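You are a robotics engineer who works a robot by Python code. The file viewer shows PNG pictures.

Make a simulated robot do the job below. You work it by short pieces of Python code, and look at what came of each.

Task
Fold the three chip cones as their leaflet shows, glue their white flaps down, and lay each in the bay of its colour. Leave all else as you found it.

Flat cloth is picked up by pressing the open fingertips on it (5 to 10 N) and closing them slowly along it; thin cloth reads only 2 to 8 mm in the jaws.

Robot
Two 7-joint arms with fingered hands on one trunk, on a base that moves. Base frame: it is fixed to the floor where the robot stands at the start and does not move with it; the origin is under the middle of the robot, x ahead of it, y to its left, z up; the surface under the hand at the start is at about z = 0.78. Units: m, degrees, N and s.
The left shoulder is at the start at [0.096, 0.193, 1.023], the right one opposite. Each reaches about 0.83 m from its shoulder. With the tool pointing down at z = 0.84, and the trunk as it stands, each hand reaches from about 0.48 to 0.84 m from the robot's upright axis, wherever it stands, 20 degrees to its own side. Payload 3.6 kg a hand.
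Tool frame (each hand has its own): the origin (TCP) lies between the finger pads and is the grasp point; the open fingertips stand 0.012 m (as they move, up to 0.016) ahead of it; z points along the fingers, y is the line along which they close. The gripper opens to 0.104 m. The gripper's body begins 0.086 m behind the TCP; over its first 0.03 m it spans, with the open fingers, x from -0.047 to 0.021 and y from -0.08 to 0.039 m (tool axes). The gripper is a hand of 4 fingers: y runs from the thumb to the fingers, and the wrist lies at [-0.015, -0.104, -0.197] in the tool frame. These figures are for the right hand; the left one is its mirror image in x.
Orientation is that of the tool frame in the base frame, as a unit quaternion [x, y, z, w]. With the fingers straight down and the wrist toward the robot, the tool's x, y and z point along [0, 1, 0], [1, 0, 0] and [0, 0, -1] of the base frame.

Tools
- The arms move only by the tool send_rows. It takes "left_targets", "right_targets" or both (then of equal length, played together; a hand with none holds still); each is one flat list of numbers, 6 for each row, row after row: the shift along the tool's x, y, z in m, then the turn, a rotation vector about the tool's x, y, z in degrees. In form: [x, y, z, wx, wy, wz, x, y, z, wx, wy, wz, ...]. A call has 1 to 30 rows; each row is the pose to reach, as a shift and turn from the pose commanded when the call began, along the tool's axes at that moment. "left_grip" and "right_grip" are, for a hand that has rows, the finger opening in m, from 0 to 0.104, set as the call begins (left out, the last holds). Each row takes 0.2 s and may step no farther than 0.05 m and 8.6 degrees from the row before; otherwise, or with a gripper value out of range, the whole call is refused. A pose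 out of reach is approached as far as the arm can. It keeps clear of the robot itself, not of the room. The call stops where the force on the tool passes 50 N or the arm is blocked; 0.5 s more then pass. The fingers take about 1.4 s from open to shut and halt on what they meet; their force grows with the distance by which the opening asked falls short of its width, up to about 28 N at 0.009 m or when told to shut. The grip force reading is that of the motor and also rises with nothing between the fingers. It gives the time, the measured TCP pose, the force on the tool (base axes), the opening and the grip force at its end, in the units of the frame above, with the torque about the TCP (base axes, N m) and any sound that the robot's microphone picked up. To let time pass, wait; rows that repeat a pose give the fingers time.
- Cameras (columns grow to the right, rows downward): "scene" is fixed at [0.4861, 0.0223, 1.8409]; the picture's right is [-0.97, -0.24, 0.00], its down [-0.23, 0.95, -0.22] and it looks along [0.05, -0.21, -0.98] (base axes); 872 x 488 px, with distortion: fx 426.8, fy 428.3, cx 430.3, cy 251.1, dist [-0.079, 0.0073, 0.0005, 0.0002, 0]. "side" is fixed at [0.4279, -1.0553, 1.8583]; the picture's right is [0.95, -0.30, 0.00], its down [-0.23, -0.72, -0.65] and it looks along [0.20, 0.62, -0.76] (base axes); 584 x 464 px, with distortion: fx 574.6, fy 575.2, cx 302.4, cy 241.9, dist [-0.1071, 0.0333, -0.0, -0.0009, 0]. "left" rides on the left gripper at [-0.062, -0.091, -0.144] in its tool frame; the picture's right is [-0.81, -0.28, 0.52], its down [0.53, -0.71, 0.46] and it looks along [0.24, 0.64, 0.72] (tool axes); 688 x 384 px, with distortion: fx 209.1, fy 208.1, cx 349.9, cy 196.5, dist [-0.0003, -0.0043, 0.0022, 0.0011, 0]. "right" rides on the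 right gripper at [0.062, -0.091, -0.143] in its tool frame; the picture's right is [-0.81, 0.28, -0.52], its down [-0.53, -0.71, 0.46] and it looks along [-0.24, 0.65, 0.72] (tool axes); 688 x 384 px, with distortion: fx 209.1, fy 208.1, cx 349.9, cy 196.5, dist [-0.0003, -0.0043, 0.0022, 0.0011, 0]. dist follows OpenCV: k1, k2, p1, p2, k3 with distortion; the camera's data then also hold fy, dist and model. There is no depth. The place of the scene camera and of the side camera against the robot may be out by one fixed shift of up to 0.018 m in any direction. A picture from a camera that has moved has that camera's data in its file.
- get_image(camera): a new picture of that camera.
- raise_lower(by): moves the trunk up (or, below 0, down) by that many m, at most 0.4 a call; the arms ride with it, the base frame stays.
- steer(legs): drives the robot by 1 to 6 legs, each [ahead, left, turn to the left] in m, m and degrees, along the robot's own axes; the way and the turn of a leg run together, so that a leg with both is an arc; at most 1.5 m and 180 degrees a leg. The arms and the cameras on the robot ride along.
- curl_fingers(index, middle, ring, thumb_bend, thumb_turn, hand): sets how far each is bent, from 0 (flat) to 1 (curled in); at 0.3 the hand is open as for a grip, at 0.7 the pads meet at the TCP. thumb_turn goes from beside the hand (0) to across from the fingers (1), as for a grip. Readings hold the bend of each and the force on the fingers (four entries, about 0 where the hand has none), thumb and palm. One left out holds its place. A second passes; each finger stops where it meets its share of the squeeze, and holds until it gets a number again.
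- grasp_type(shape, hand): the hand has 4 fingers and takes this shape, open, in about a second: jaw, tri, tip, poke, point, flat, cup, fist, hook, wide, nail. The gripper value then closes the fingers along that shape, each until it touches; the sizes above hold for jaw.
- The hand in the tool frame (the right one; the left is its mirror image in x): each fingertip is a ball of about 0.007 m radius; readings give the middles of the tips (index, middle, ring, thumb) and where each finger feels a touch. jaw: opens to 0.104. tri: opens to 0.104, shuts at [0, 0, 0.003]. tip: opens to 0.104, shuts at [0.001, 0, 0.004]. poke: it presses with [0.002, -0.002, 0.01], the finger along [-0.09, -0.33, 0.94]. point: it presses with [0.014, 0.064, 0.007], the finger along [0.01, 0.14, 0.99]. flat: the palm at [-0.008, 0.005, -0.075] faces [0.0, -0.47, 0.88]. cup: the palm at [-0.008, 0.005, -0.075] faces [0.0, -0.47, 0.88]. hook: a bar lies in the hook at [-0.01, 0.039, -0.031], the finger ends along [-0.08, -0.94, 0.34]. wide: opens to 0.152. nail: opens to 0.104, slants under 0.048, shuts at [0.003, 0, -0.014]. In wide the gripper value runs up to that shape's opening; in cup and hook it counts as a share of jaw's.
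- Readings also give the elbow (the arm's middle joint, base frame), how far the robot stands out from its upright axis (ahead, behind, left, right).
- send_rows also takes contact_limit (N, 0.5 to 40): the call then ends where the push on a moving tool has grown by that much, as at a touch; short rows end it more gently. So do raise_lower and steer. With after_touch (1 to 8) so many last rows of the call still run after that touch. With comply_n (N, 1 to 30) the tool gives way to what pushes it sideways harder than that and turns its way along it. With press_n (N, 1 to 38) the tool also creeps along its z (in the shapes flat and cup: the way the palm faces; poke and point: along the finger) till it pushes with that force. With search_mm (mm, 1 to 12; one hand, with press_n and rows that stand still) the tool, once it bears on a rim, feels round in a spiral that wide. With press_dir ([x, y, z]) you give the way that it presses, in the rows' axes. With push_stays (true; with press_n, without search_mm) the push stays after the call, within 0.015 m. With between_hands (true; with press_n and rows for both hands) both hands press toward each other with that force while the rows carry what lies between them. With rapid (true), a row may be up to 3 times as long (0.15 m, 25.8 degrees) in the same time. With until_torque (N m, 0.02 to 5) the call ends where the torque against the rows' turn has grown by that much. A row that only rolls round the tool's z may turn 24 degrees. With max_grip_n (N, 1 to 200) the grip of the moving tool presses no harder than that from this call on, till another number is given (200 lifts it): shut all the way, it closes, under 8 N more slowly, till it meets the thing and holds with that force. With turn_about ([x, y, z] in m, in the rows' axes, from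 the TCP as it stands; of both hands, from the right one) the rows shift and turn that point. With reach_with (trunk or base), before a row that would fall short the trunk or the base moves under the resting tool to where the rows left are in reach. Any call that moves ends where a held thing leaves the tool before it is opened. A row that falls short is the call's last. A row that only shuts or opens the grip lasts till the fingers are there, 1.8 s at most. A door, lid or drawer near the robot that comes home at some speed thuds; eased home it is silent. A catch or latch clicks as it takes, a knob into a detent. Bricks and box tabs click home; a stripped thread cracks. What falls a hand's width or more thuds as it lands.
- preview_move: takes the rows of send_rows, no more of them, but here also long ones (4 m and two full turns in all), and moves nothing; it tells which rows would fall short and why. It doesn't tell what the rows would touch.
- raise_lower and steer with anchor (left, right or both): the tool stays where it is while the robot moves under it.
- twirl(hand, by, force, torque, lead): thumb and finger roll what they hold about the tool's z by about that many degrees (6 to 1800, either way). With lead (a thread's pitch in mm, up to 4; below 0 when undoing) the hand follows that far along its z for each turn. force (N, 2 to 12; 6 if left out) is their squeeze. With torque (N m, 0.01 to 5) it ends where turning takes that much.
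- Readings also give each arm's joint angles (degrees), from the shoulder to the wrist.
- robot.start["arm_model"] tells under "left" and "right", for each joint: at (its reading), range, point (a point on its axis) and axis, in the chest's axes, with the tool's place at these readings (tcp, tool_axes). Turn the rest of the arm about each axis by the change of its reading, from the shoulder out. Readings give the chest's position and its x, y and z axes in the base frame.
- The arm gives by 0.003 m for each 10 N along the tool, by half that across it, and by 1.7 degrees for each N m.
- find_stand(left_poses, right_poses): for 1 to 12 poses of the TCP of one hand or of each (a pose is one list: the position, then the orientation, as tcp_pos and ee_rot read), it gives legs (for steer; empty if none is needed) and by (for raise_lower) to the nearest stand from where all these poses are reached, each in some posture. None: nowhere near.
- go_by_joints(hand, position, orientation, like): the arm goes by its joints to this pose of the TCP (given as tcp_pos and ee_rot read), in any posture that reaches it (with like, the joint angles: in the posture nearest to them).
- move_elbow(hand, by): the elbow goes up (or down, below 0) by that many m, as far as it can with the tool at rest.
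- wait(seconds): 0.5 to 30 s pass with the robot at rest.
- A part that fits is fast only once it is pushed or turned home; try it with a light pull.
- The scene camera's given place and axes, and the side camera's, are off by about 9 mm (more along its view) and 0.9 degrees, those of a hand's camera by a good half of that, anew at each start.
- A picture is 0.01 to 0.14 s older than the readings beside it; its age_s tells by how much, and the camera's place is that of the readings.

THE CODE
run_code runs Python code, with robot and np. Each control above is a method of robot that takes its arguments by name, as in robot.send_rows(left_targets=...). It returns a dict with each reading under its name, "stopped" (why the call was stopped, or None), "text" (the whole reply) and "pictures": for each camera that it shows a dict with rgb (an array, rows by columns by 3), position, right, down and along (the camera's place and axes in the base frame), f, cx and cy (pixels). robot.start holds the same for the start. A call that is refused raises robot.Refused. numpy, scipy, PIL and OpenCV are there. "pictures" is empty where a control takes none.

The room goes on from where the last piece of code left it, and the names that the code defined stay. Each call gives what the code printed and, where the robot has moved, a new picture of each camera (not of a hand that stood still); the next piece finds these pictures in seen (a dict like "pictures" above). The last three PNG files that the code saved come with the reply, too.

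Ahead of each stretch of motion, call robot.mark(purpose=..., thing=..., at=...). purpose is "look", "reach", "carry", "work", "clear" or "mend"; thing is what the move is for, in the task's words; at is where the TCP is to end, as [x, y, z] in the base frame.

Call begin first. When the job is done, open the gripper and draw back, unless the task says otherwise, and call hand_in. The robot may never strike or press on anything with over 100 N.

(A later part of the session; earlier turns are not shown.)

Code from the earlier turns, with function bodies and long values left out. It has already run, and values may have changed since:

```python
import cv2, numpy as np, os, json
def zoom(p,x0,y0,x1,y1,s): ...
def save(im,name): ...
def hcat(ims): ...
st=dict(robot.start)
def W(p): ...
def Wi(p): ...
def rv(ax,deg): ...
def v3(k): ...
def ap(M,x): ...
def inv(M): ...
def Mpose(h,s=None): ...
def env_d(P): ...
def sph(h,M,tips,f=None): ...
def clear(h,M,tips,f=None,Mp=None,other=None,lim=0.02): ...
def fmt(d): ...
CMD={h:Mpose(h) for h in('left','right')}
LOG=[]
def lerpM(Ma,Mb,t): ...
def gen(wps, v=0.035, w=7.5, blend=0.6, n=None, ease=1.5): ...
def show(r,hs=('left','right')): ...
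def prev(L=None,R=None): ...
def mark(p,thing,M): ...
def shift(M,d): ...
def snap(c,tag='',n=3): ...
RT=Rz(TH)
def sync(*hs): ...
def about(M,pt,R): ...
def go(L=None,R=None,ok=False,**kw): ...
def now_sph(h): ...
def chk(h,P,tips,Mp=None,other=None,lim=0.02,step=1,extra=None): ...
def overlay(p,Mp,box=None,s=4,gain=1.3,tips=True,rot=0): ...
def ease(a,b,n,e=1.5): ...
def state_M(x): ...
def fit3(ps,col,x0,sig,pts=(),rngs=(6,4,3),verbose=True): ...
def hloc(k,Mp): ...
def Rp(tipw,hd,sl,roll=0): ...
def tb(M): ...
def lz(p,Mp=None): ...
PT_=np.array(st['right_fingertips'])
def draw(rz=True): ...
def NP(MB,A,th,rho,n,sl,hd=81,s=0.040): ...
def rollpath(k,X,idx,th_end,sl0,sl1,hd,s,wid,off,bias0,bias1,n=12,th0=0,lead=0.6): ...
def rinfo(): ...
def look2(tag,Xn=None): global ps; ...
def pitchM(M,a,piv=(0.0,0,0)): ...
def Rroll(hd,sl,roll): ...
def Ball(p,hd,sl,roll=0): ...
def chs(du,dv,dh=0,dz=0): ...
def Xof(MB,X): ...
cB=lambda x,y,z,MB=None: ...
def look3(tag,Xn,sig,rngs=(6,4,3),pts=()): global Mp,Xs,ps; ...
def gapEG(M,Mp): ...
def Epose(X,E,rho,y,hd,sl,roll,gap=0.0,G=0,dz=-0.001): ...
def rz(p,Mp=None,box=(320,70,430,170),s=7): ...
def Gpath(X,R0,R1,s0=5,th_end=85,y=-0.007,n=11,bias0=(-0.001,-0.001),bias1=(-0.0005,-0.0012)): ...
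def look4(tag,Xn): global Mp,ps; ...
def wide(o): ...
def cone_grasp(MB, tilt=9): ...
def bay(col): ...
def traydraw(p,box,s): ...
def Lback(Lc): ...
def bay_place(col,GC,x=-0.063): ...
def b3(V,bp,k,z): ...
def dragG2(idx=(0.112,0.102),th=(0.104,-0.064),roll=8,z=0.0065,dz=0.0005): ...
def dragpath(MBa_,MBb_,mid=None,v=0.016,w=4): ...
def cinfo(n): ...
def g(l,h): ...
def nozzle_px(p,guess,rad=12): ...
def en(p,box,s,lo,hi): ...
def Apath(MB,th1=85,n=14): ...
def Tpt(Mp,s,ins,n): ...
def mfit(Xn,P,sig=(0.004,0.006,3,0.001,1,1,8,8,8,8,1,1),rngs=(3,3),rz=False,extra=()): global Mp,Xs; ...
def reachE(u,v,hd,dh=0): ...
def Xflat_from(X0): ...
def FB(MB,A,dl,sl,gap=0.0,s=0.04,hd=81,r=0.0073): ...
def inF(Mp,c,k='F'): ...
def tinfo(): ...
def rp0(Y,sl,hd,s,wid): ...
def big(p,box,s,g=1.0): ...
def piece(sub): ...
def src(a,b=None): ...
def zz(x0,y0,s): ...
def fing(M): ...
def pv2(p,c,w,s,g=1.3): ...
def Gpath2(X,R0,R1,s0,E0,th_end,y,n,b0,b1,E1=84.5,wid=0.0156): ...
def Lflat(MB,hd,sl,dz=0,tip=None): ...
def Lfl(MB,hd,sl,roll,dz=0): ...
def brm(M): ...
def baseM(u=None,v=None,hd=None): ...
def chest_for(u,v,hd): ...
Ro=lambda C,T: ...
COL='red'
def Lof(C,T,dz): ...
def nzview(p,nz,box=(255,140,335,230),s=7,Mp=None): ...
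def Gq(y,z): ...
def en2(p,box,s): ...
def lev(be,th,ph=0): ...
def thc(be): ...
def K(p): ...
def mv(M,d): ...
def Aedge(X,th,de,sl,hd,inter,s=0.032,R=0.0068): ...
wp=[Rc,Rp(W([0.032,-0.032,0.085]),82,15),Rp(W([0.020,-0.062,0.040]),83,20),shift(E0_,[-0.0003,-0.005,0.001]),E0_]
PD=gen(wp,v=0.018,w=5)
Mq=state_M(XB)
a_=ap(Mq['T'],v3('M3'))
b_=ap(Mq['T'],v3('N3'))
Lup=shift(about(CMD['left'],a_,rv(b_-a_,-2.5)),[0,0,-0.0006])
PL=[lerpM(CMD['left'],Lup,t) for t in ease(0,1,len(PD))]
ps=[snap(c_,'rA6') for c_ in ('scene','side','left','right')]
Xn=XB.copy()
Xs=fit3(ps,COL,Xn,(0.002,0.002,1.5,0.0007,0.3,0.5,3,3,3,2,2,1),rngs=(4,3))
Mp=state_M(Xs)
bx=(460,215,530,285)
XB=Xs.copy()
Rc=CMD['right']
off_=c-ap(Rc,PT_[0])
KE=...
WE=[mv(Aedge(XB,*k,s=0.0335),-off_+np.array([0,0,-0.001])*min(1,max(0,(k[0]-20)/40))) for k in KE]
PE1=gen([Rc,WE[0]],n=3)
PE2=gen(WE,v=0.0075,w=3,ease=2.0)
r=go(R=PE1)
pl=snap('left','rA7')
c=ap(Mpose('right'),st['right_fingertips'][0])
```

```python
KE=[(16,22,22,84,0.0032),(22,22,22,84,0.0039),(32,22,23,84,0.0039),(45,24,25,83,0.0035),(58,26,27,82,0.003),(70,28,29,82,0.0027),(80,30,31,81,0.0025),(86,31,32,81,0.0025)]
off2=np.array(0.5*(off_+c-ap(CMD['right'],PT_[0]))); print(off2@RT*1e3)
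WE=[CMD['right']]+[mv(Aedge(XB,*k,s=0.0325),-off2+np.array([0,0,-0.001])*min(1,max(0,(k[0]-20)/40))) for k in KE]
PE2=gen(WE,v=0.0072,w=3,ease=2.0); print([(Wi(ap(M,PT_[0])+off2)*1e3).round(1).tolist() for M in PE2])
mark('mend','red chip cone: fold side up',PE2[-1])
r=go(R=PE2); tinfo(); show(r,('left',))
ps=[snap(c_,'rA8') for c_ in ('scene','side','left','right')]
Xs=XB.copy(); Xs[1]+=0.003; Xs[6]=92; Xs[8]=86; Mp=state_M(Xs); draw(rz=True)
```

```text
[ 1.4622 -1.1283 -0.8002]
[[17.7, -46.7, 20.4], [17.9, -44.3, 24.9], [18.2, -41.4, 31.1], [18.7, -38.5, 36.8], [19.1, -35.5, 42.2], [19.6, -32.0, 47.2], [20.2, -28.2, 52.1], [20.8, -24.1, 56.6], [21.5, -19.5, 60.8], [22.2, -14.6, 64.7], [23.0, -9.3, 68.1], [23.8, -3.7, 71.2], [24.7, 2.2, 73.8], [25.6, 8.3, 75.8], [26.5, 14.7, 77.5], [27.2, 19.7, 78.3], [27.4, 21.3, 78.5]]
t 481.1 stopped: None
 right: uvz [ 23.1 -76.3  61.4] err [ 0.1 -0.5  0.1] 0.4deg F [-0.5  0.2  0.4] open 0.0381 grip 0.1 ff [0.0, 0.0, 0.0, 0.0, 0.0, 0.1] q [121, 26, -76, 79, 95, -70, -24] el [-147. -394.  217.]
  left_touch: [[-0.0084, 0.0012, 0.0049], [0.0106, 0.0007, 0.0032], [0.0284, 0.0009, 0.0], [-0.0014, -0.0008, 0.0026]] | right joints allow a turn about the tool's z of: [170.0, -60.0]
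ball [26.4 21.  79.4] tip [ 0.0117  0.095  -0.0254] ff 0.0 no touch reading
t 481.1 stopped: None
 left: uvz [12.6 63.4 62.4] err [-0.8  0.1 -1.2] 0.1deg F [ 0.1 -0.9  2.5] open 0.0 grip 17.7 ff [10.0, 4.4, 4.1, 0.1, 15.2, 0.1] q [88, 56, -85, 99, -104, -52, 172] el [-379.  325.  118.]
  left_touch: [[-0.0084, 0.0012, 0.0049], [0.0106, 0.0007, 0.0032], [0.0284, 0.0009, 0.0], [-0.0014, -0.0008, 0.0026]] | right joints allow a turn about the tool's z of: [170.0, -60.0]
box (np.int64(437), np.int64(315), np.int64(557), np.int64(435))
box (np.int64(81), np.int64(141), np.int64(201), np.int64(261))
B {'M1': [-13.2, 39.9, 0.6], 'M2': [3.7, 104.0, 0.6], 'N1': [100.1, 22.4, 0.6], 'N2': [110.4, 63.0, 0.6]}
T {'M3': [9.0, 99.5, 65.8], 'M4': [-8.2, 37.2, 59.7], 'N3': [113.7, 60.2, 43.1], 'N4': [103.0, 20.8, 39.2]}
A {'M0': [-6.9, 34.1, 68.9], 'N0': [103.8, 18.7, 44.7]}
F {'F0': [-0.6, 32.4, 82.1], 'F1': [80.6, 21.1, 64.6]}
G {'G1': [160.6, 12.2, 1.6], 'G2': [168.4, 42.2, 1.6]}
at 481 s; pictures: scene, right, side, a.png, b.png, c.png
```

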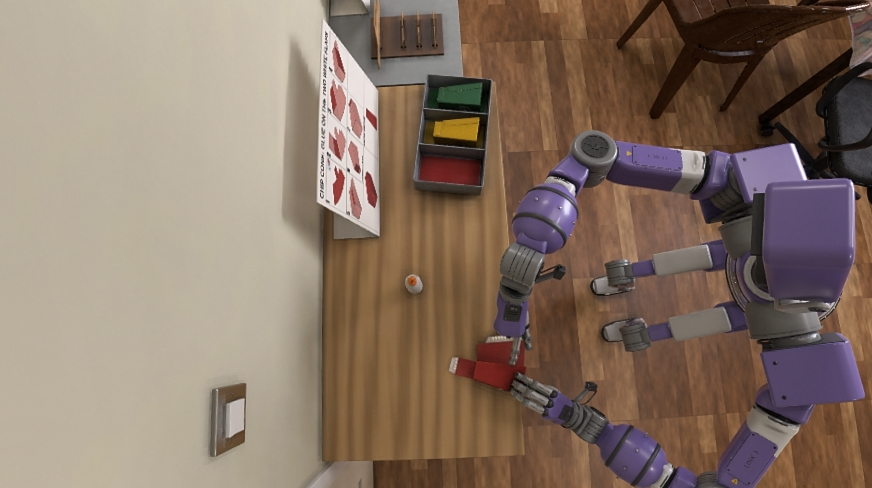

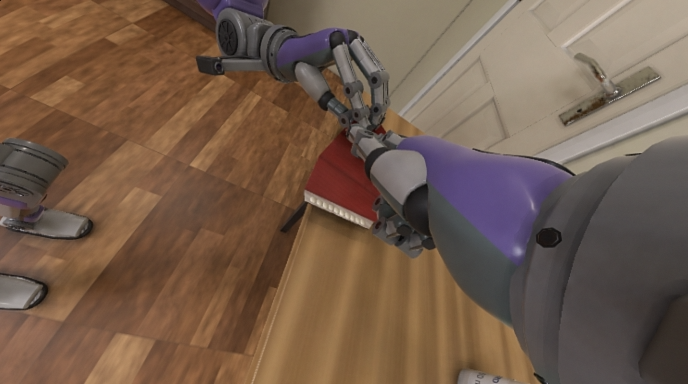

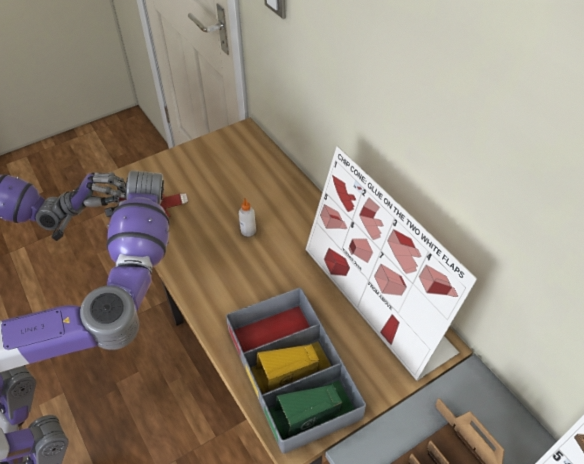

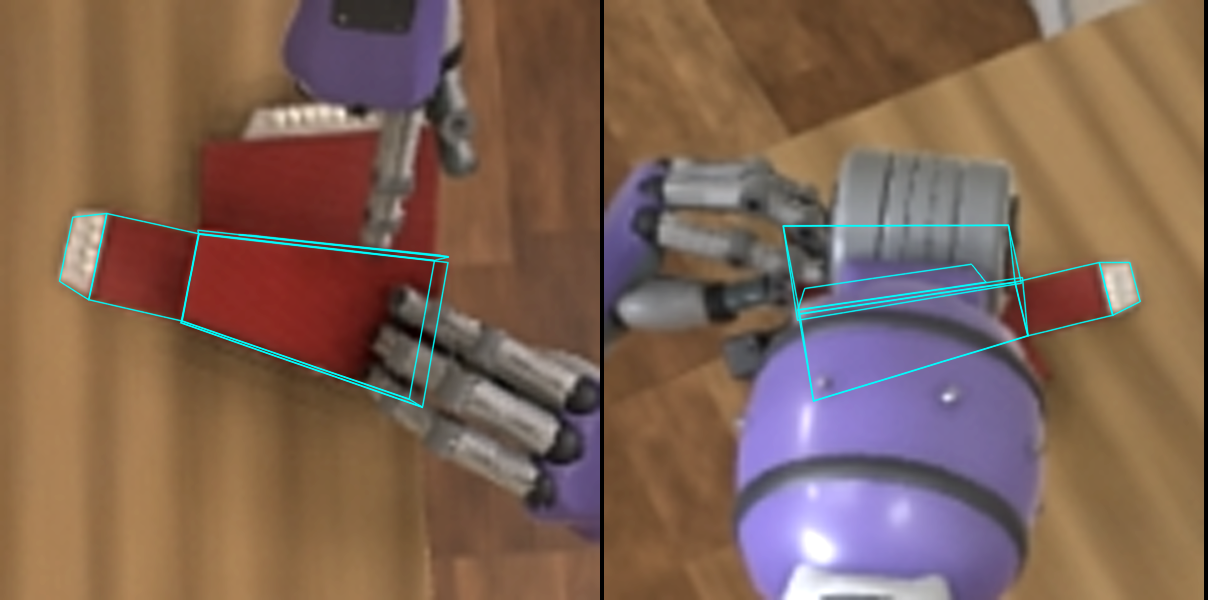

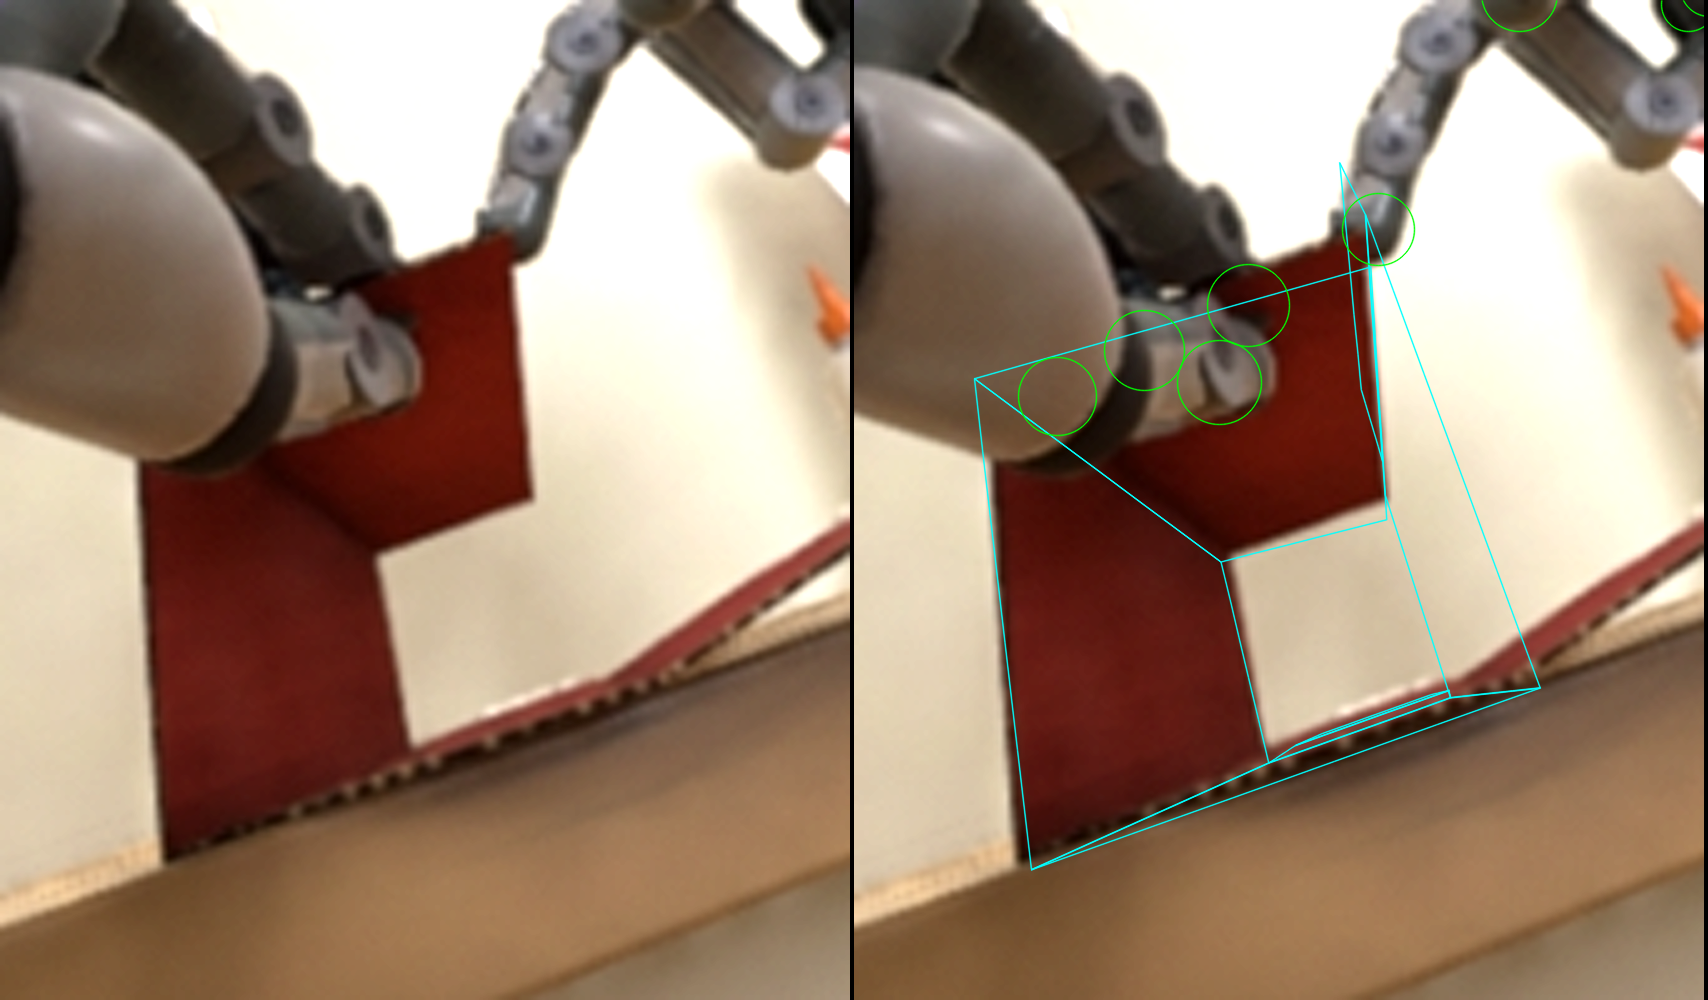

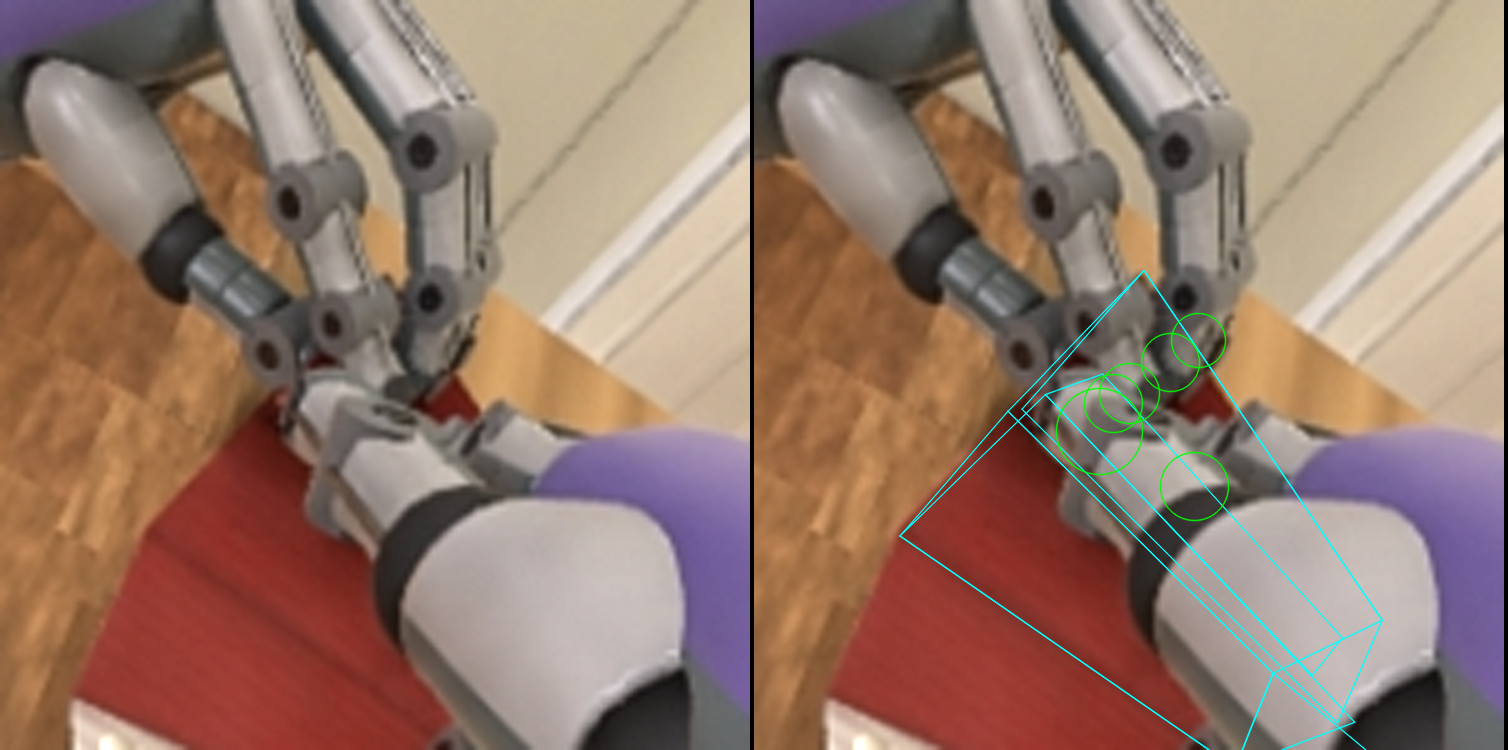

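```python
Xn=XB.copy(); Xn[1]+=0.005; Xn[6]=94; Xn[7]=86; Xn[8]=14
mfit(Xn,dict(M2=(163,862),M4=(510,229),N4=(533,498),N3=(377,555)),sig=(0.004,0.005,3,0.0007,0.3,0.5,6,6,6,3,2,1),rngs=(5,3,3),rz=False)
XC=Xs.copy(); Ml=Mpose('left'); print([(ap(inv(Mp['T']),ap(Ml,t))*1e3).round(1) for t in st['left_fingertips']], st['left_bend'],st['left_fingertips'])
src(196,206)
```

```text
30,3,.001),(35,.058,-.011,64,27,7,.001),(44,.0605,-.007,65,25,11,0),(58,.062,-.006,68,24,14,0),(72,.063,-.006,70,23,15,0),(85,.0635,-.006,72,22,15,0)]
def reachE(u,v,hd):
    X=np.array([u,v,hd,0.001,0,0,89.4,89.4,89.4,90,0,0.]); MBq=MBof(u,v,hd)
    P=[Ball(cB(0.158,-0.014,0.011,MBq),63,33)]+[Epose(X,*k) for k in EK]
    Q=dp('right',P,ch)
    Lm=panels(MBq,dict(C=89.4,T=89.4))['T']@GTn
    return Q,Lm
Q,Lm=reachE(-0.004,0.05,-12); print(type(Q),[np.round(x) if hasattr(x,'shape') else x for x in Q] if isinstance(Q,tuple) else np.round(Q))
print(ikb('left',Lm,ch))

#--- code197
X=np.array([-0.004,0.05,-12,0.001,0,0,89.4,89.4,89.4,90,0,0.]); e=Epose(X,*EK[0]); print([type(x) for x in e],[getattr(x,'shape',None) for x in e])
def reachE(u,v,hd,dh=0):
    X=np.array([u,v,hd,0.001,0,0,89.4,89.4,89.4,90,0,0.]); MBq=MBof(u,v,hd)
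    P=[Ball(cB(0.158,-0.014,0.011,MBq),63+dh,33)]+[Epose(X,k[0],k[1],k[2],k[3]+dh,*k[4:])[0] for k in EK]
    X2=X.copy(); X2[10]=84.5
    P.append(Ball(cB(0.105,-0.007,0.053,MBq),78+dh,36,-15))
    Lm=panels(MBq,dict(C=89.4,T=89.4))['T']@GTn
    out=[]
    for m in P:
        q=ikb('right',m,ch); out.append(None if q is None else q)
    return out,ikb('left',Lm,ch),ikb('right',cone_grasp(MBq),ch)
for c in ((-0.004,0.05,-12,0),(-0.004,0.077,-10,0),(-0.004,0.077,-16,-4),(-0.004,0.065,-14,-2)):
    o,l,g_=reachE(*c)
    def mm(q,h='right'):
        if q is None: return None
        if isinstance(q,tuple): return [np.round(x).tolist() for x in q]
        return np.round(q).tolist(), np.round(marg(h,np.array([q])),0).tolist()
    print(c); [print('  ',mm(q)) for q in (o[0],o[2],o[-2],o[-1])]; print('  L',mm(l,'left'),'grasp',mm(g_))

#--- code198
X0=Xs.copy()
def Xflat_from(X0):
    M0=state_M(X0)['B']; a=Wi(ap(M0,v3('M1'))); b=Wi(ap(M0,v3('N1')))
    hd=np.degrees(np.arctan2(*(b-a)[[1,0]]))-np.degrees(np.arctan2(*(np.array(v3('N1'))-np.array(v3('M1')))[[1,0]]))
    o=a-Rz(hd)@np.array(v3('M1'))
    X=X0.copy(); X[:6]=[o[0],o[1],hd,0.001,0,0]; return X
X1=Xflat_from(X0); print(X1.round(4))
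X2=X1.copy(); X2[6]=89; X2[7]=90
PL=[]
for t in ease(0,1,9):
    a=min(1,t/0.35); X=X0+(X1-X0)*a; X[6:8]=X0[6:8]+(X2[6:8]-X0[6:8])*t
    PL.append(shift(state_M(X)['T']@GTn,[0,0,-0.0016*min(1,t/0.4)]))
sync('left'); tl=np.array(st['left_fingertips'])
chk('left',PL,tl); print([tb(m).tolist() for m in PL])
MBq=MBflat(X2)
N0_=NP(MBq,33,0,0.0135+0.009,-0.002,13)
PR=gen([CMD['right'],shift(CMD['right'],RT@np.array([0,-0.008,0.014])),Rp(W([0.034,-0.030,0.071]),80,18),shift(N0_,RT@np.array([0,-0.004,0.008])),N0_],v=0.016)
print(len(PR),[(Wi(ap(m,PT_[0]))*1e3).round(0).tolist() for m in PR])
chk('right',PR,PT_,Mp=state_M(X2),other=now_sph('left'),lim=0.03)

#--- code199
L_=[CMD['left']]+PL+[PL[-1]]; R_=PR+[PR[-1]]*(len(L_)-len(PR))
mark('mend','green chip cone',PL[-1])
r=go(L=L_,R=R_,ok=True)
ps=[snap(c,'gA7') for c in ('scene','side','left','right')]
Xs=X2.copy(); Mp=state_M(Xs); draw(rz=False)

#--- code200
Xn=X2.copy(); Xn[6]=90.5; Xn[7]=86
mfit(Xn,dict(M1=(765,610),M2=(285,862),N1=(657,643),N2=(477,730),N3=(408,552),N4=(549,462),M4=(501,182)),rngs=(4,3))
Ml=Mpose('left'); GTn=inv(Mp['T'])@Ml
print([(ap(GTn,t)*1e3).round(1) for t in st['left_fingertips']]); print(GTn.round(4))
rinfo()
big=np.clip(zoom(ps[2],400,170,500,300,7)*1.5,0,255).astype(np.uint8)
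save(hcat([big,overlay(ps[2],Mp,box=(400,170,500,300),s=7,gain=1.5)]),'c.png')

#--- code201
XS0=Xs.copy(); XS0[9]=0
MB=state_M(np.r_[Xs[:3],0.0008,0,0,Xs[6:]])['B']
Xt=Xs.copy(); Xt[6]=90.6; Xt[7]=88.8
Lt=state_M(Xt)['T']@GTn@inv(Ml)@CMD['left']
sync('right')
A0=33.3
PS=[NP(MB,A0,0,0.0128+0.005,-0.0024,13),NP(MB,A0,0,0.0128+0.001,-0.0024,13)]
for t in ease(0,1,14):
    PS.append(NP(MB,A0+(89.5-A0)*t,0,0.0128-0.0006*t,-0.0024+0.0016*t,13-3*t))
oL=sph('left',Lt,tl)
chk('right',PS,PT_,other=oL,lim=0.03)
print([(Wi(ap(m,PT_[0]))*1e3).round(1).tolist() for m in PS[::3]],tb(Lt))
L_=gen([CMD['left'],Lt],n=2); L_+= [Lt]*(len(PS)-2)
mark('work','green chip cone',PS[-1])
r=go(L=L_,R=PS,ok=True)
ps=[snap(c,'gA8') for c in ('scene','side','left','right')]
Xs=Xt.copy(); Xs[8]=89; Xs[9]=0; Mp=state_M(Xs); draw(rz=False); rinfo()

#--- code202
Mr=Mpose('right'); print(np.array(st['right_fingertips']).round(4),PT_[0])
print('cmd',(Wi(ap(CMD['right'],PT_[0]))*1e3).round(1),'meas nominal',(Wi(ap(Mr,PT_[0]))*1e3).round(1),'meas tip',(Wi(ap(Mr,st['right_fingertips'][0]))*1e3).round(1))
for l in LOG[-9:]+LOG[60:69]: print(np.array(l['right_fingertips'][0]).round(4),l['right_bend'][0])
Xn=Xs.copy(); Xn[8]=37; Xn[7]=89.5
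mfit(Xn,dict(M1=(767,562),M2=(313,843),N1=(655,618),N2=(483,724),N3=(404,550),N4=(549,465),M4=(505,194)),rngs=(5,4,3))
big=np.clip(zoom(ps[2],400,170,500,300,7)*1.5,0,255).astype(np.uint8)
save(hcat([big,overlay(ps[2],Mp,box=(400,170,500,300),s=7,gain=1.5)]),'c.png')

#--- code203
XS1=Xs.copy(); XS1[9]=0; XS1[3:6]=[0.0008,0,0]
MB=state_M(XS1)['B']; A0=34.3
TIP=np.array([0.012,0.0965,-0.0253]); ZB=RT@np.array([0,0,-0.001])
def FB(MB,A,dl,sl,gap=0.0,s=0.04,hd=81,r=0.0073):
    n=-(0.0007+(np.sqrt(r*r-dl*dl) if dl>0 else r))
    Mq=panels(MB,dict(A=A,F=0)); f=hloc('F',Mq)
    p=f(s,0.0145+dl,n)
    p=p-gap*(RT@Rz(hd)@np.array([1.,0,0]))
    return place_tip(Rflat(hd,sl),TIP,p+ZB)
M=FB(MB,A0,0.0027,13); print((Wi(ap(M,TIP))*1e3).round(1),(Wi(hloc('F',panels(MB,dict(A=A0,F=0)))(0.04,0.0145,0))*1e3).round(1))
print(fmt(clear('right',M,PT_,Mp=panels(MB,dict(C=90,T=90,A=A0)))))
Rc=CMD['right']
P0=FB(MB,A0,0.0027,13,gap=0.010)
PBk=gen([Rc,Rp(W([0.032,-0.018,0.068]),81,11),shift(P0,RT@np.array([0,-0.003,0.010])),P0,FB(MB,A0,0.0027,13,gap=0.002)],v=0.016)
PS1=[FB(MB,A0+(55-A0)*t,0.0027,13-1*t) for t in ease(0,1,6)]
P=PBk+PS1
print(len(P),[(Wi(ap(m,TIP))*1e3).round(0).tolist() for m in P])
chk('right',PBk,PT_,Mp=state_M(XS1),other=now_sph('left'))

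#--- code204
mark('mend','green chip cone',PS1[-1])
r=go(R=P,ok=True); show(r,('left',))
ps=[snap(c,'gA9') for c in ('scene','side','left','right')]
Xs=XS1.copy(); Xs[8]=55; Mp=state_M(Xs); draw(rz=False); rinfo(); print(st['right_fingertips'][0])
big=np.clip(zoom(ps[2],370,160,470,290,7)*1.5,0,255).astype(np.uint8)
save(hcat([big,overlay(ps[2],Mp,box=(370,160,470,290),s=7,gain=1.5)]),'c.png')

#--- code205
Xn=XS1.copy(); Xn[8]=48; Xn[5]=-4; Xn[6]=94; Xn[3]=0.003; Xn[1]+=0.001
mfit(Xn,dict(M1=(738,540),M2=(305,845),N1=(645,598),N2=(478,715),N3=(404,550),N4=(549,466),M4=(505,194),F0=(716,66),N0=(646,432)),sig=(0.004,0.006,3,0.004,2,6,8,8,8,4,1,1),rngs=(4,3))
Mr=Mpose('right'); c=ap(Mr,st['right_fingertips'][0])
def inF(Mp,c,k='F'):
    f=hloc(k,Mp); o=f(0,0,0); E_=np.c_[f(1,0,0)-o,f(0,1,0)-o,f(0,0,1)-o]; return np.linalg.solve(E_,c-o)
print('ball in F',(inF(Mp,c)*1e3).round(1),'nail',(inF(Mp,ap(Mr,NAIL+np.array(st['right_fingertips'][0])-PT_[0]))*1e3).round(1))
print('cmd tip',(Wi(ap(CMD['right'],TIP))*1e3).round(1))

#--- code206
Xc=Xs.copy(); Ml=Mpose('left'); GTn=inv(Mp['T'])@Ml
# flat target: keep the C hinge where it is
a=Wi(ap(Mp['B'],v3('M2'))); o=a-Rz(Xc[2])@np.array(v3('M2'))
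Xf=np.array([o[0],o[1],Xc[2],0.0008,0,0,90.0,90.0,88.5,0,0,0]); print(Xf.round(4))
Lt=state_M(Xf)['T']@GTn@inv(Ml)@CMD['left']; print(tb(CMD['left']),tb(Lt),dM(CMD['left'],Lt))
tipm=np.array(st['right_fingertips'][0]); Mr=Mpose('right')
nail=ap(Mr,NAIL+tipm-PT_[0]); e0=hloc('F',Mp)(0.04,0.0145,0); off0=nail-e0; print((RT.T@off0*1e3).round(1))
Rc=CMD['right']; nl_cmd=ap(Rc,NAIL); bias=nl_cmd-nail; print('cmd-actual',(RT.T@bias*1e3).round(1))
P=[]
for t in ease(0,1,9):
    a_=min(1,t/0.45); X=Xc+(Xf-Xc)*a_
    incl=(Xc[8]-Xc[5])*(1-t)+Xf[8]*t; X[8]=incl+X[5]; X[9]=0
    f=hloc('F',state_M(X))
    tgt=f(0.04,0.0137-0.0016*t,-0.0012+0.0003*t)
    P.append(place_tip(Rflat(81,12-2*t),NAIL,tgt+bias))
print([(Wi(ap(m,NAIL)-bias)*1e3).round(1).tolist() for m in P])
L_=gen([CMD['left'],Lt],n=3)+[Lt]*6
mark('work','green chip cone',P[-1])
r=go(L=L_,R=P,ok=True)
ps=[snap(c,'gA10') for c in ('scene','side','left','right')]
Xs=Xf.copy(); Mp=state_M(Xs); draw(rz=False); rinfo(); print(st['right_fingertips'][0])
at 481 s; pictures: a.png, b.png
```

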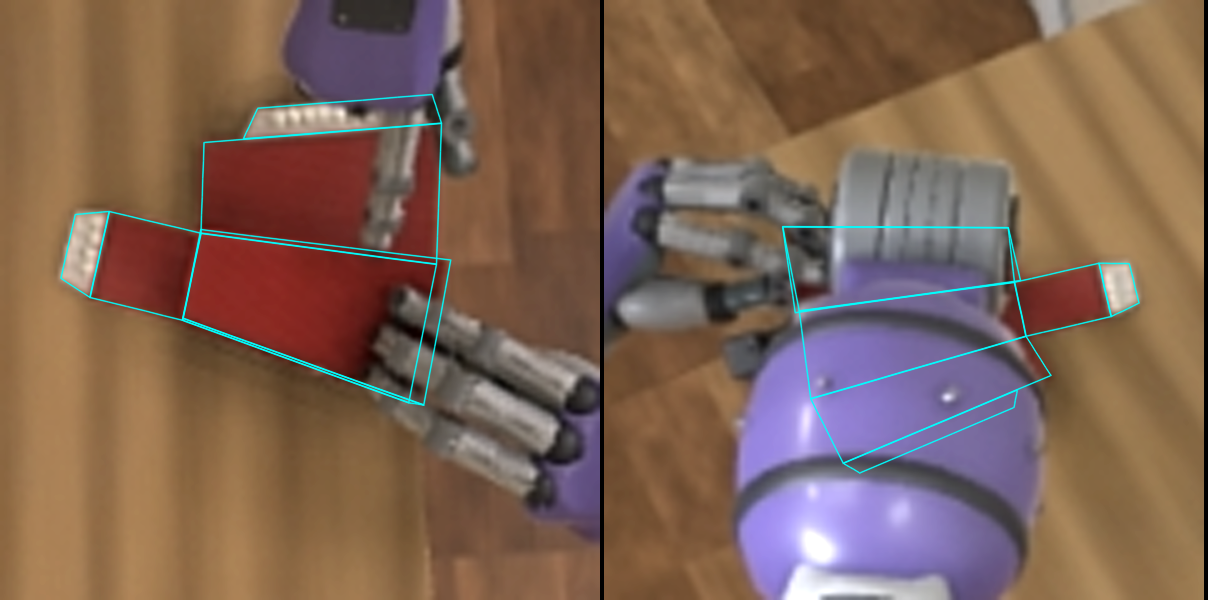

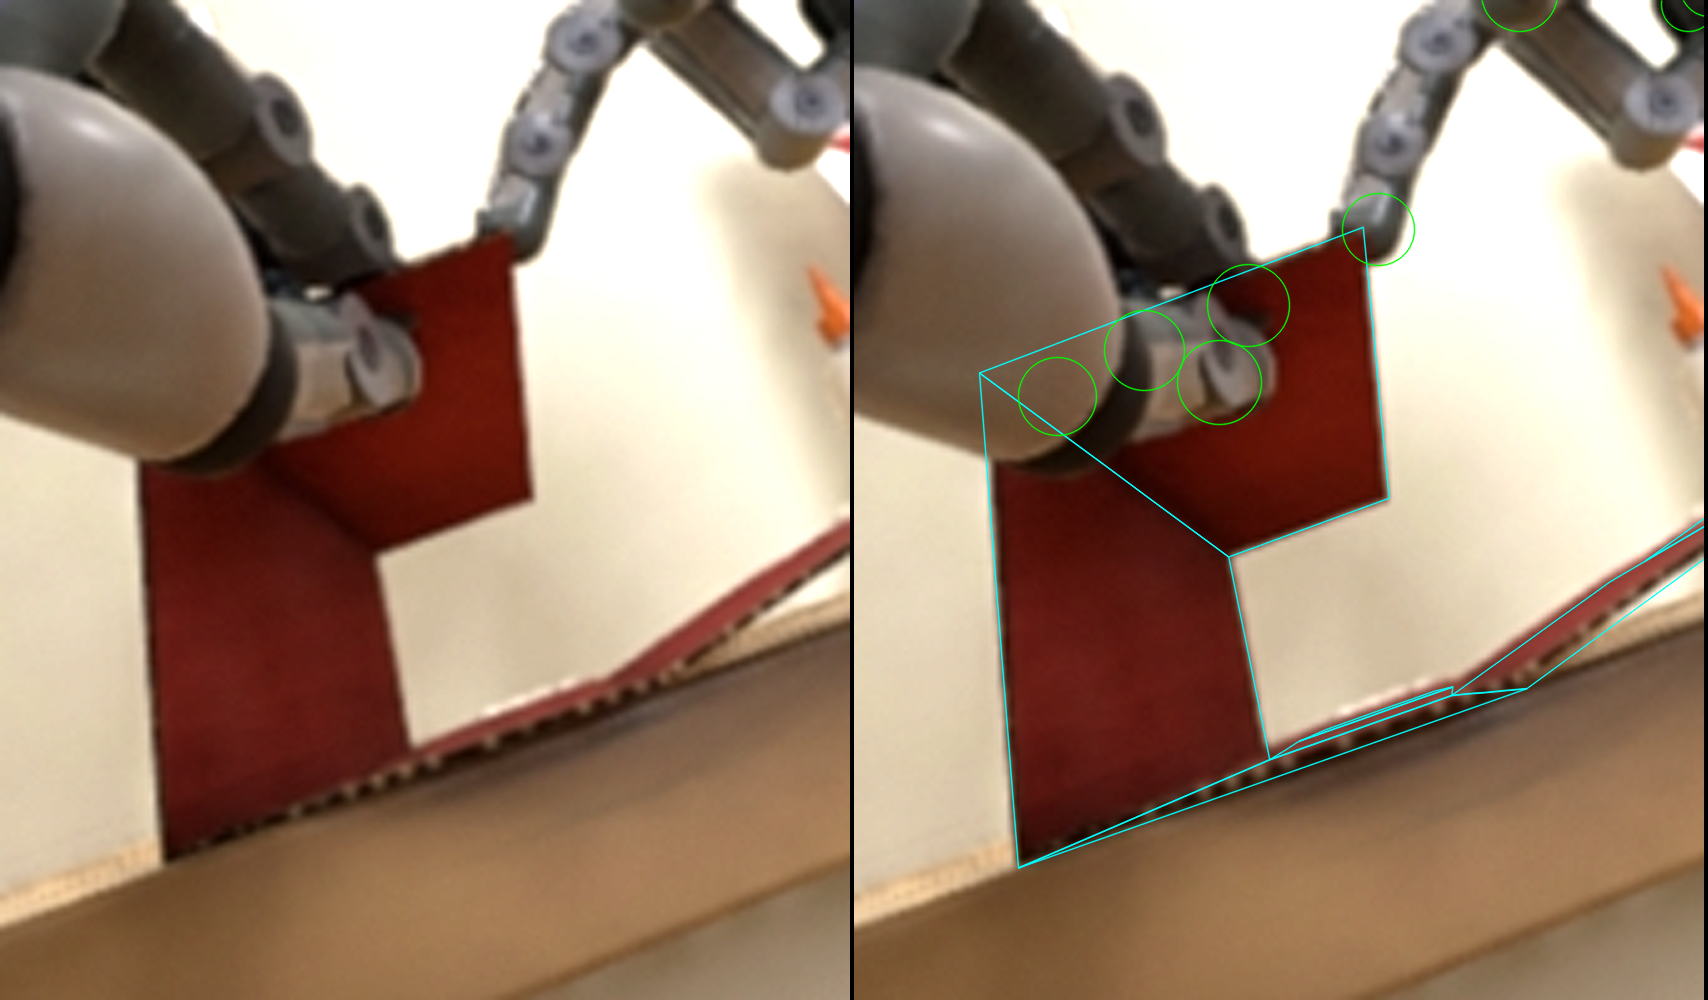

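```python
print(XC.round(4)); Mp=state_M(XC); MB=Mp['B']; Ml=Mpose('left')
print([(ap(inv(Mp['T']),ap(Ml,t))*1e3).round(1) for t in st['left_fingertips']], st['left_bend'],st['left_fingertips'])
for i,l in enumerate(LOG):
    b=l.get('left_bend')
    if b is None: continue
    if (b[3]<0.45 and b[0]>0.6) or (i>0 and LOG[i-1].get('left_bend') and LOG[i-1]['left_bend'][3]<0.45 and LOG[i-1]['left_bend'][0]>0.6) or (i>1 and LOG[i-2].get('left_bend') and LOG[i-2]['left_bend'][3]<0.45 and LOG[i-2]['left_bend'][0]>0.6):
        M=Mpose('left',l); print(i,l['time_s'],b,tb(M),'th',(Wi(ap(M,l['left_fingertips'][3]))*1e3).round(1),np.array(l['left_fingertips'][3]).round(4),'idx y',l['left_fingertips'][0][1],l['left_finger forces'][:5],(np.array(l['left_wrist_force'])@RT).round(1))
for nm,t in (('tip .35',[0.006,-0.0503,0.0032]),('tip pressed',[0.009,-0.0601,-0.0005]),('touch',[0.0068,-0.0683,0.0058]),('free .29',[0.001,-0.0615,0.002])):
    X=ap(Ml,t); print(nm,(Wi(X)*1e3).round(1),(ap(inv(MB),X)*1e3).round(1))
print((RT.T@Ml[:3,:3]).round(2))
```

```text
[ -0.0053   0.0736 -15.608    0.0011   0.052    0.1806  94.097   84.3753  13.6781   1.0348   1.1424   0.0771]
[array([ 46. , 130.3,  -3.5]), array([ 40.9, 110.7,  -4.5]), array([36.3, 93.5, -3.6]), array([ 43.6, 121.9,   7.6])] [0.68, 0.7, 0.7, 0.7, 1.0] [[-0.0092, 0.0045, 0.0049], [0.0108, 0.0058, 0.0024], [0.0285, 0.0053, 0.0], [-0.0004, -0.0065, 0.0033]]
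52 129.0 [0.69, 0.71, 0.71, 0.35, 1.0] [15.  31.5 66. ] th [11.2 41.9 16.5] [ 0.006  -0.0503  0.0032] idx y 0.0035 [0.3, 0.1, 0.2, 0.0, 0.0] [ 0.  -0.3 -0.1]
53 130.1 [0.69, 0.71, 0.71, 0.35, 1.0] [15.7 30.9 70.1] th [ 8.5 46.7 11.9] [ 0.009  -0.0601 -0.0005] idx y 0.0035 [0.4, 0.0, 0.1, 0.1, 7.0] [-0.3 -1.7  7.4]
54 133.7 [0.69, 0.71, 0.71, 0.26, 1.0] [15.7 30.8 69.9] th [ 8.9 47.6 12.7] [ 0.0101 -0.0591 -0.0006] idx y 0.0041 [0.2, 0.0, 0.1, 0.0, 7.4] [0.6 0.4 8. ]
55 135.3 [0.69, 0.71, 0.71, 0.25, 1.0] [15.6 30.8 69.9] th [ 8.8 47.6 12.7] [ 0.0101 -0.0591 -0.0006] idx y 0.0041 [0.5, 0.0, 0.0, 0.1, 7.1] [ 1.  -0.6  8.3]
56 136.2 [0.69, 0.71, 0.71, 0.35, 1.0] [16.1 30.  64.4] th [ 9.9 43.3 10.4] [ 0.0074 -0.0554  0.0012] idx y 0.0041 [0.3, 0.0, 0.2, 0.0, 0.1] [-0.3 -0.3  0.1]
57 137.5 [0.62, 0.7, 0.71, 0.68, 1.0] [16.1 30.1 64.7] th [10.5 28.4 71. ] [-0.0037  0.0053 -0.0056] idx y 0.0104 [4.9, 3.6, 0.7, 0.1, 8.4] [1.3 0.5 0.3]
58 138.5 [0.7, 0.71, 0.71, 0.69, 1.0] [16.1 30.  64.2] th [13.9 27.7 61.1] [-0.0031 -0.0031 -0.0003] idx y 0.0017 [12.2, 2.2, 1.3, 0.0, 15.4] [-0.1  0.9 -0.9]
112 281.0 [0.7, 0.71, 0.71, 0.32, 1.0] [ 6.1 43.1 63.7] th [ 3.6 61.3 12. ] [ 0.0079 -0.0543  0.0017] idx y 0.006 [0.3, 0.5, 0.3, 0.0, 0.0] [0.4 0.4 0.4]
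113 283.9 [0.7, 0.71, 0.71, 0.33, 1.0] [ 6.1 43.1 63.6] th [ 3.6 61.3 11.9] [ 0.0079 -0.0543  0.0017] idx y 0.006 [0.2, 0.5, 0.4, 0.0, 0.0] [ 0.6 -0.9  0.2]
114 285.2 [0.7, 0.71, 0.71, 0.35, 1.0] [ 6.8 42.7 65.5] th [ 3.3 61.4  9.8] [ 0.007  -0.0584  0.0013] idx y 0.006 [0.4, 0.1, 0.0, 0.0, 4.0] [0.9 1.2 4.1]
115 289.1 [0.7, 0.71, 0.71, 0.35, 1.0] [ 5.8 41.3 62.8] th [ 3.8 60.9 10.2] [ 0.0093 -0.0554  0.0015] idx y 0.006 [0.1, 0.1, 0.0, 0.0, 2.5] [ 0.6 -0.7  3.4]
116 290.1 [0.7, 0.71, 0.71, 0.35, 1.0] [ 5.7 41.6 64. ] th [ 1.8 59.  10.1] [ 0.0063 -0.0564  0.0013] idx y 0.006 [0.2, 0.0, 0.0, 0.1, 4.7] [ 0.5 -0.7  4.7]
117 292.7 [0.7, 0.71, 0.71, 0.36, 1.0] [ 6.6 41.1 63.4] th [ 4.6 62.2 10.7] [ 0.0105 -0.0558  0.001 ] idx y 0.006 [0.2, 0.1, 0.0, 0.0, 1.4] [-0.6 -0.   1.8]
118 294.7 [0.7, 0.71, 0.71, 0.36, 1.0] [ 6.5 41.1 63.3] th [ 4.5 61.9 11.4] [ 0.0104 -0.055   0.0009] idx y 0.006 [0.1, 0.0, 0.0, 0.1, 1.4] [-0.1  0.9  1.9]
119 297.3 [0.64, 0.65, 0.65, 0.66, 1.0] [ 6.3 49.  60.5] th [ 6.3 51.8 45.6] [ 0.0002 -0.0149  0.0026] idx y 0.0139 [0.1, 0.0, 0.1, 0.1, 0.0] [ 0.1  0.1 -0.2]
120 298.5 [0.7, 0.71, 0.71, 0.7, 1.0] [ 7.1 51.7 62.7] th [ 8.4 51.8 56.8] [-0.0004 -0.0054  0.0026] idx y 0.0056 [10.6, 2.8, 3.1, 0.1, 17.1] [-0.  -0.1  0.9]
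tip .35 [ 9.3 68.2 12. ] [15.5 -1.3 10.9]
tip pressed [ 6.  72.9  2.7] [11.1  2.4  1.6]
touch [ 8.6 67.9 -6.2] [15.  -1.7 -7.3]
free .29 [ 3.7 64.8  1.5] [11.  -6.   0.4]
[[ 0.51  0.18  0.84]
 [ 0.85 -0.02 -0.52]
 [-0.07  0.98 -0.17]]
at 481 s; pictures: none, as the robot has not moved
```

```python
for l in LOG:
    if 'right_finger forces' in l and l['right_finger forces'][0]>0.25 and l['right_bend'][0]<0.1 and l['right_bend'][1]>0.8:
        t_=l.get('right_touch'); d=None
        if t_ and t_[0] is not None and not isinstance(t_[0],str):
            d=np.array(t_[0])-np.array(l['right_fingertips'][0]); d=(round((d@[0,0.88,0.47])*1e3,1),round((d@[0,0.47,-0.88])*1e3,1),round(d[0]*1e3,1))
        print(l['time_s'],l['right_finger forces'][0],d,(Wi(ap(Mpose('right',l),l['right_fingertips'][0]))*1e3).round(0))
X1=XC.copy(); X1[3:6]=[0.001,0,0]; X1[6]=90.5; X1[7]=88.0; X1[9]=0
Mx=state_M(X1); oL=now_sph('left')
Lsq=shift(CMD['left'],[0.0012,0.0042,-0.001])
f1=hloc('F',Mx); print('edge',(Wi(f1(0.028,0.0145,0))*1e3).round(1))
e=Wi(f1(0.028,0.0145,0))
S_pre=Rp(W([e[0],e[1]-0.012,0.0105]),84,22); S_in=Rp(W([e[0],e[1]+0.003,0.0100]),84,22)
wp=[CMD['right'],Rp(W([0.022,-0.025,0.066]),82,28),Rp(W([e[0],e[1]-0.022,0.030]),84,23),S_pre]
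PD=gen(wp,v=0.02,w=5); print([(Wi(ap(m,PT_[0]))*1e3).round(1).tolist() for m in PD])
chk('right',PD,PT_,Mp=Mx,other=oL,lim=0.03)
print(fmt(clear('right',S_in,PT_,Mp=Mx,other=oL,lim=0.02)))
for sl in (22,25,28): print(sl,fmt(clear('right',Rp(W([e[0],e[1]+0.003,0.0100]),84,sl),PT_,Mp=Mx,other=oL,lim=0.03)), (env_d(sph('right',Rp(W([e[0],e[1]+0.003,0.0100]),84,sl),PT_)[0])['table']-sph('right',Rp(W([e[0],e[1]+0.003,0.0100]),84,sl),PT_)[1]).round(3).tolist()[:30])
```

```text
126.2 0.3 None [-14. -42.  -8.]
130.1 0.6 (np.float64(-9.0), np.float64(12.3), np.float64(0.8)) [  7. -50.  10.]
133.7 0.6 (np.float64(8.0), np.float64(3.0), np.float64(4.6)) [ 35. -11.  43.]
135.3 0.3 (np.float64(7.0), np.float64(2.7), np.float64(4.3)) [ 49. -19.  64.]
136.2 0.3 None [ 50. -18.  64.]
137.5 0.3 None [ 49. -19.  64.]
146.0 2.5 (np.float64(8.0), np.float64(3.6), np.float64(4.5)) [43. 26. 69.]
147.6 0.7 (np.float64(7.9), np.float64(2.8), np.float64(4.3)) [42. 26. 88.]
153.9 0.6 (np.float64(6.4), np.float64(0.8), np.float64(-0.6)) [38. 11. 73.]
156.6 2.0 (np.float64(3.4), np.float64(-3.6), np.float64(0.7)) [39. 29. 66.]
157.4 2.7 (np.float64(3.7), np.float64(-3.9), np.float64(0.9)) [40. 32. 66.]
165.4 2.5 (np.float64(3.7), np.float64(-2.9), np.float64(0.8)) [40. 32. 66.]
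170.3 0.4 (np.float64(-12.4), np.float64(11.6), np.float64(3.0)) [140.  20.  12.]
172.4 0.7 (np.float64(-5.0), np.float64(6.2), np.float64(4.5)) [146.  20.  17.]
178.4 1.1 (np.float64(2.2), np.float64(-2.4), np.float64(3.4)) [101.  40.  53.]
179.4 1.5 (np.float64(2.7), np.float64(-3.5), np.float64(2.0)) [100.  40.  53.]
187.4 1.6 (np.float64(3.0), np.float64(-3.3), np.float64(1.3)) [100.  40.  53.]
289.1 0.5 (np.float64(6.5), np.float64(3.5), np.float64(3.9)) [ 6.  3. 43.]
290.1 0.4 (np.float64(6.3), np.float64(2.9), np.float64(3.2)) [ 6.  2. 43.]
294.7 0.3 (np.float64(4.6), np.float64(-6.1), np.float64(0.9)) [42. 32. 60.]
297.3 0.3 (np.float64(3.9), np.float64(-4.5), np.float64(0.7)) [42. 32. 60.]
298.5 1.1 (np.float64(3.8), np.float64(-4.8), np.float64(0.9)) [42. 32. 61.]
309.6 1.0 (np.float64(7.1), np.float64(4.1), np.float64(2.8)) [35. 32. 70.]
311.3 0.4 (np.float64(6.8), np.float64(-0.7), np.float64(1.5)) [38. 33. 93.]
312.8 0.7 (np.float64(7.5), np.float64(0.7), np.float64(1.2)) [35. 34. 77.]
315.8 2.0 (np.float64(4.0), np.float64(-4.4), np.float64(0.7)) [35. 53. 67.]
316.4 2.0 (np.float64(3.8), np.float64(-3.7), np.float64(0.7)) [36. 53. 66.]
324.4 1.9 (np.float64(4.3), np.float64(-3.9), np.float64(0.9)) [36. 53. 66.]
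326.7 3.7 (np.float64(2.8), np.float64(-2.8), np.float64(1.6)) [35. 56. 63.]
334.2 3.5 (np.float64(2.1), np.float64(-2.5), np.float64(0.7)) [35. 56. 63.]
339.9 0.7 (np.float64(-6.1), np.float64(7.5), np.float64(5.1)) [143.   9.  15.]
350.7 0.3 None [122.  27.  62.]
353.6 1.0 (np.float64(1.0), np.float64(-3.2), np.float64(2.9)) [105.  31.  55.]
354.4 2.5 (np.float64(3.3), np.float64(-2.5), np.float64(1.0)) [103.  30.  51.]
362.4 2.6 (np.float64(2.7), np.float64(-4.8), np.float64(1.1)) [103.  33.  52.]
472.1 1.2 (np.float64(6.1), np.float64(4.6), np.float64(-2.7)) [36.  7. 90.]
473.6 0.5 (np.float64(5.9), np.float64(-3.3), np.float64(1.0)) [ 40.   0. 104.]
477.3 0.5 (np.float64(7.5), np.float64(-0.2), np.float64(1.6)) [ 17. -48.  18.]
edge [ 10.4 -38.1  19.1]
[[25.5, 16.4, 77.6], [23.9, -1.9, 72.5], [21.9, -19.0, 65.8], [18.8, -33.7, 56.2], [14.9, -46.3, 44.1], [11.3, -56.6, 31.1], [10.4, -52.8, 15.8], [10.4, -50.1, 10.5]]
right 8 rows margin 45 maxstep 4 (array([120.,  28., -75.,  81.,  95., -70., -24.]), array([100.,  40., -64.,  87.,  96., -62., -40.]))
    T:18(idx7@0) other:26(idx7/idx7@0) A:19(idx7@7) F:7(idx7@7) table:4(idx7@7)
table:3(idx7) A:5(idx7) F:-2(idx6)
22 table:3(idx7) A:5(idx7) F:-2(idx6) [0.11, 0.087, 0.067, 0.109, 0.109, 0.073, 0.073, 0.073, 0.062, 0.062, 0.062, 0.051, 0.051, 0.051, 0.04, 0.04, 0.04, 0.029, 0.029, 0.029, 0.034, 0.032, 0.03, 0.029, 0.024, 0.017, 0.01, 0.003, 0.032, 0.024]
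25 table:3(idx7) A:5(idx7) F:-3(idx6) [0.121, 0.097, 0.076, 0.118, 0.118, 0.081, 0.081, 0.081, 0.069, 0.069, 0.069, 0.057, 0.057, 0.057, 0.045, 0.045, 0.045, 0.032, 0.032, 0.032, 0.037, 0.035, 0.033, 0.03, 0.025, 0.018, 0.01, 0.003, 0.035, 0.027]
28 table:3(idx7) A:5(idx7) F:-4(idx6) [0.132, 0.106, 0.084, 0.127, 0.127, 0.088, 0.088, 0.088, 0.075, 0.075, 0.075, 0.062, 0.062, 0.062, 0.049, 0.049, 0.049, 0.036, 0.036, 0.036, 0.04, 0.037, 0.035, 0.032, 0.027, 0.019, 0.011, 0.003, 0.038, 0.031]
at 481 s; pictures: none, as the robot has not moved
```

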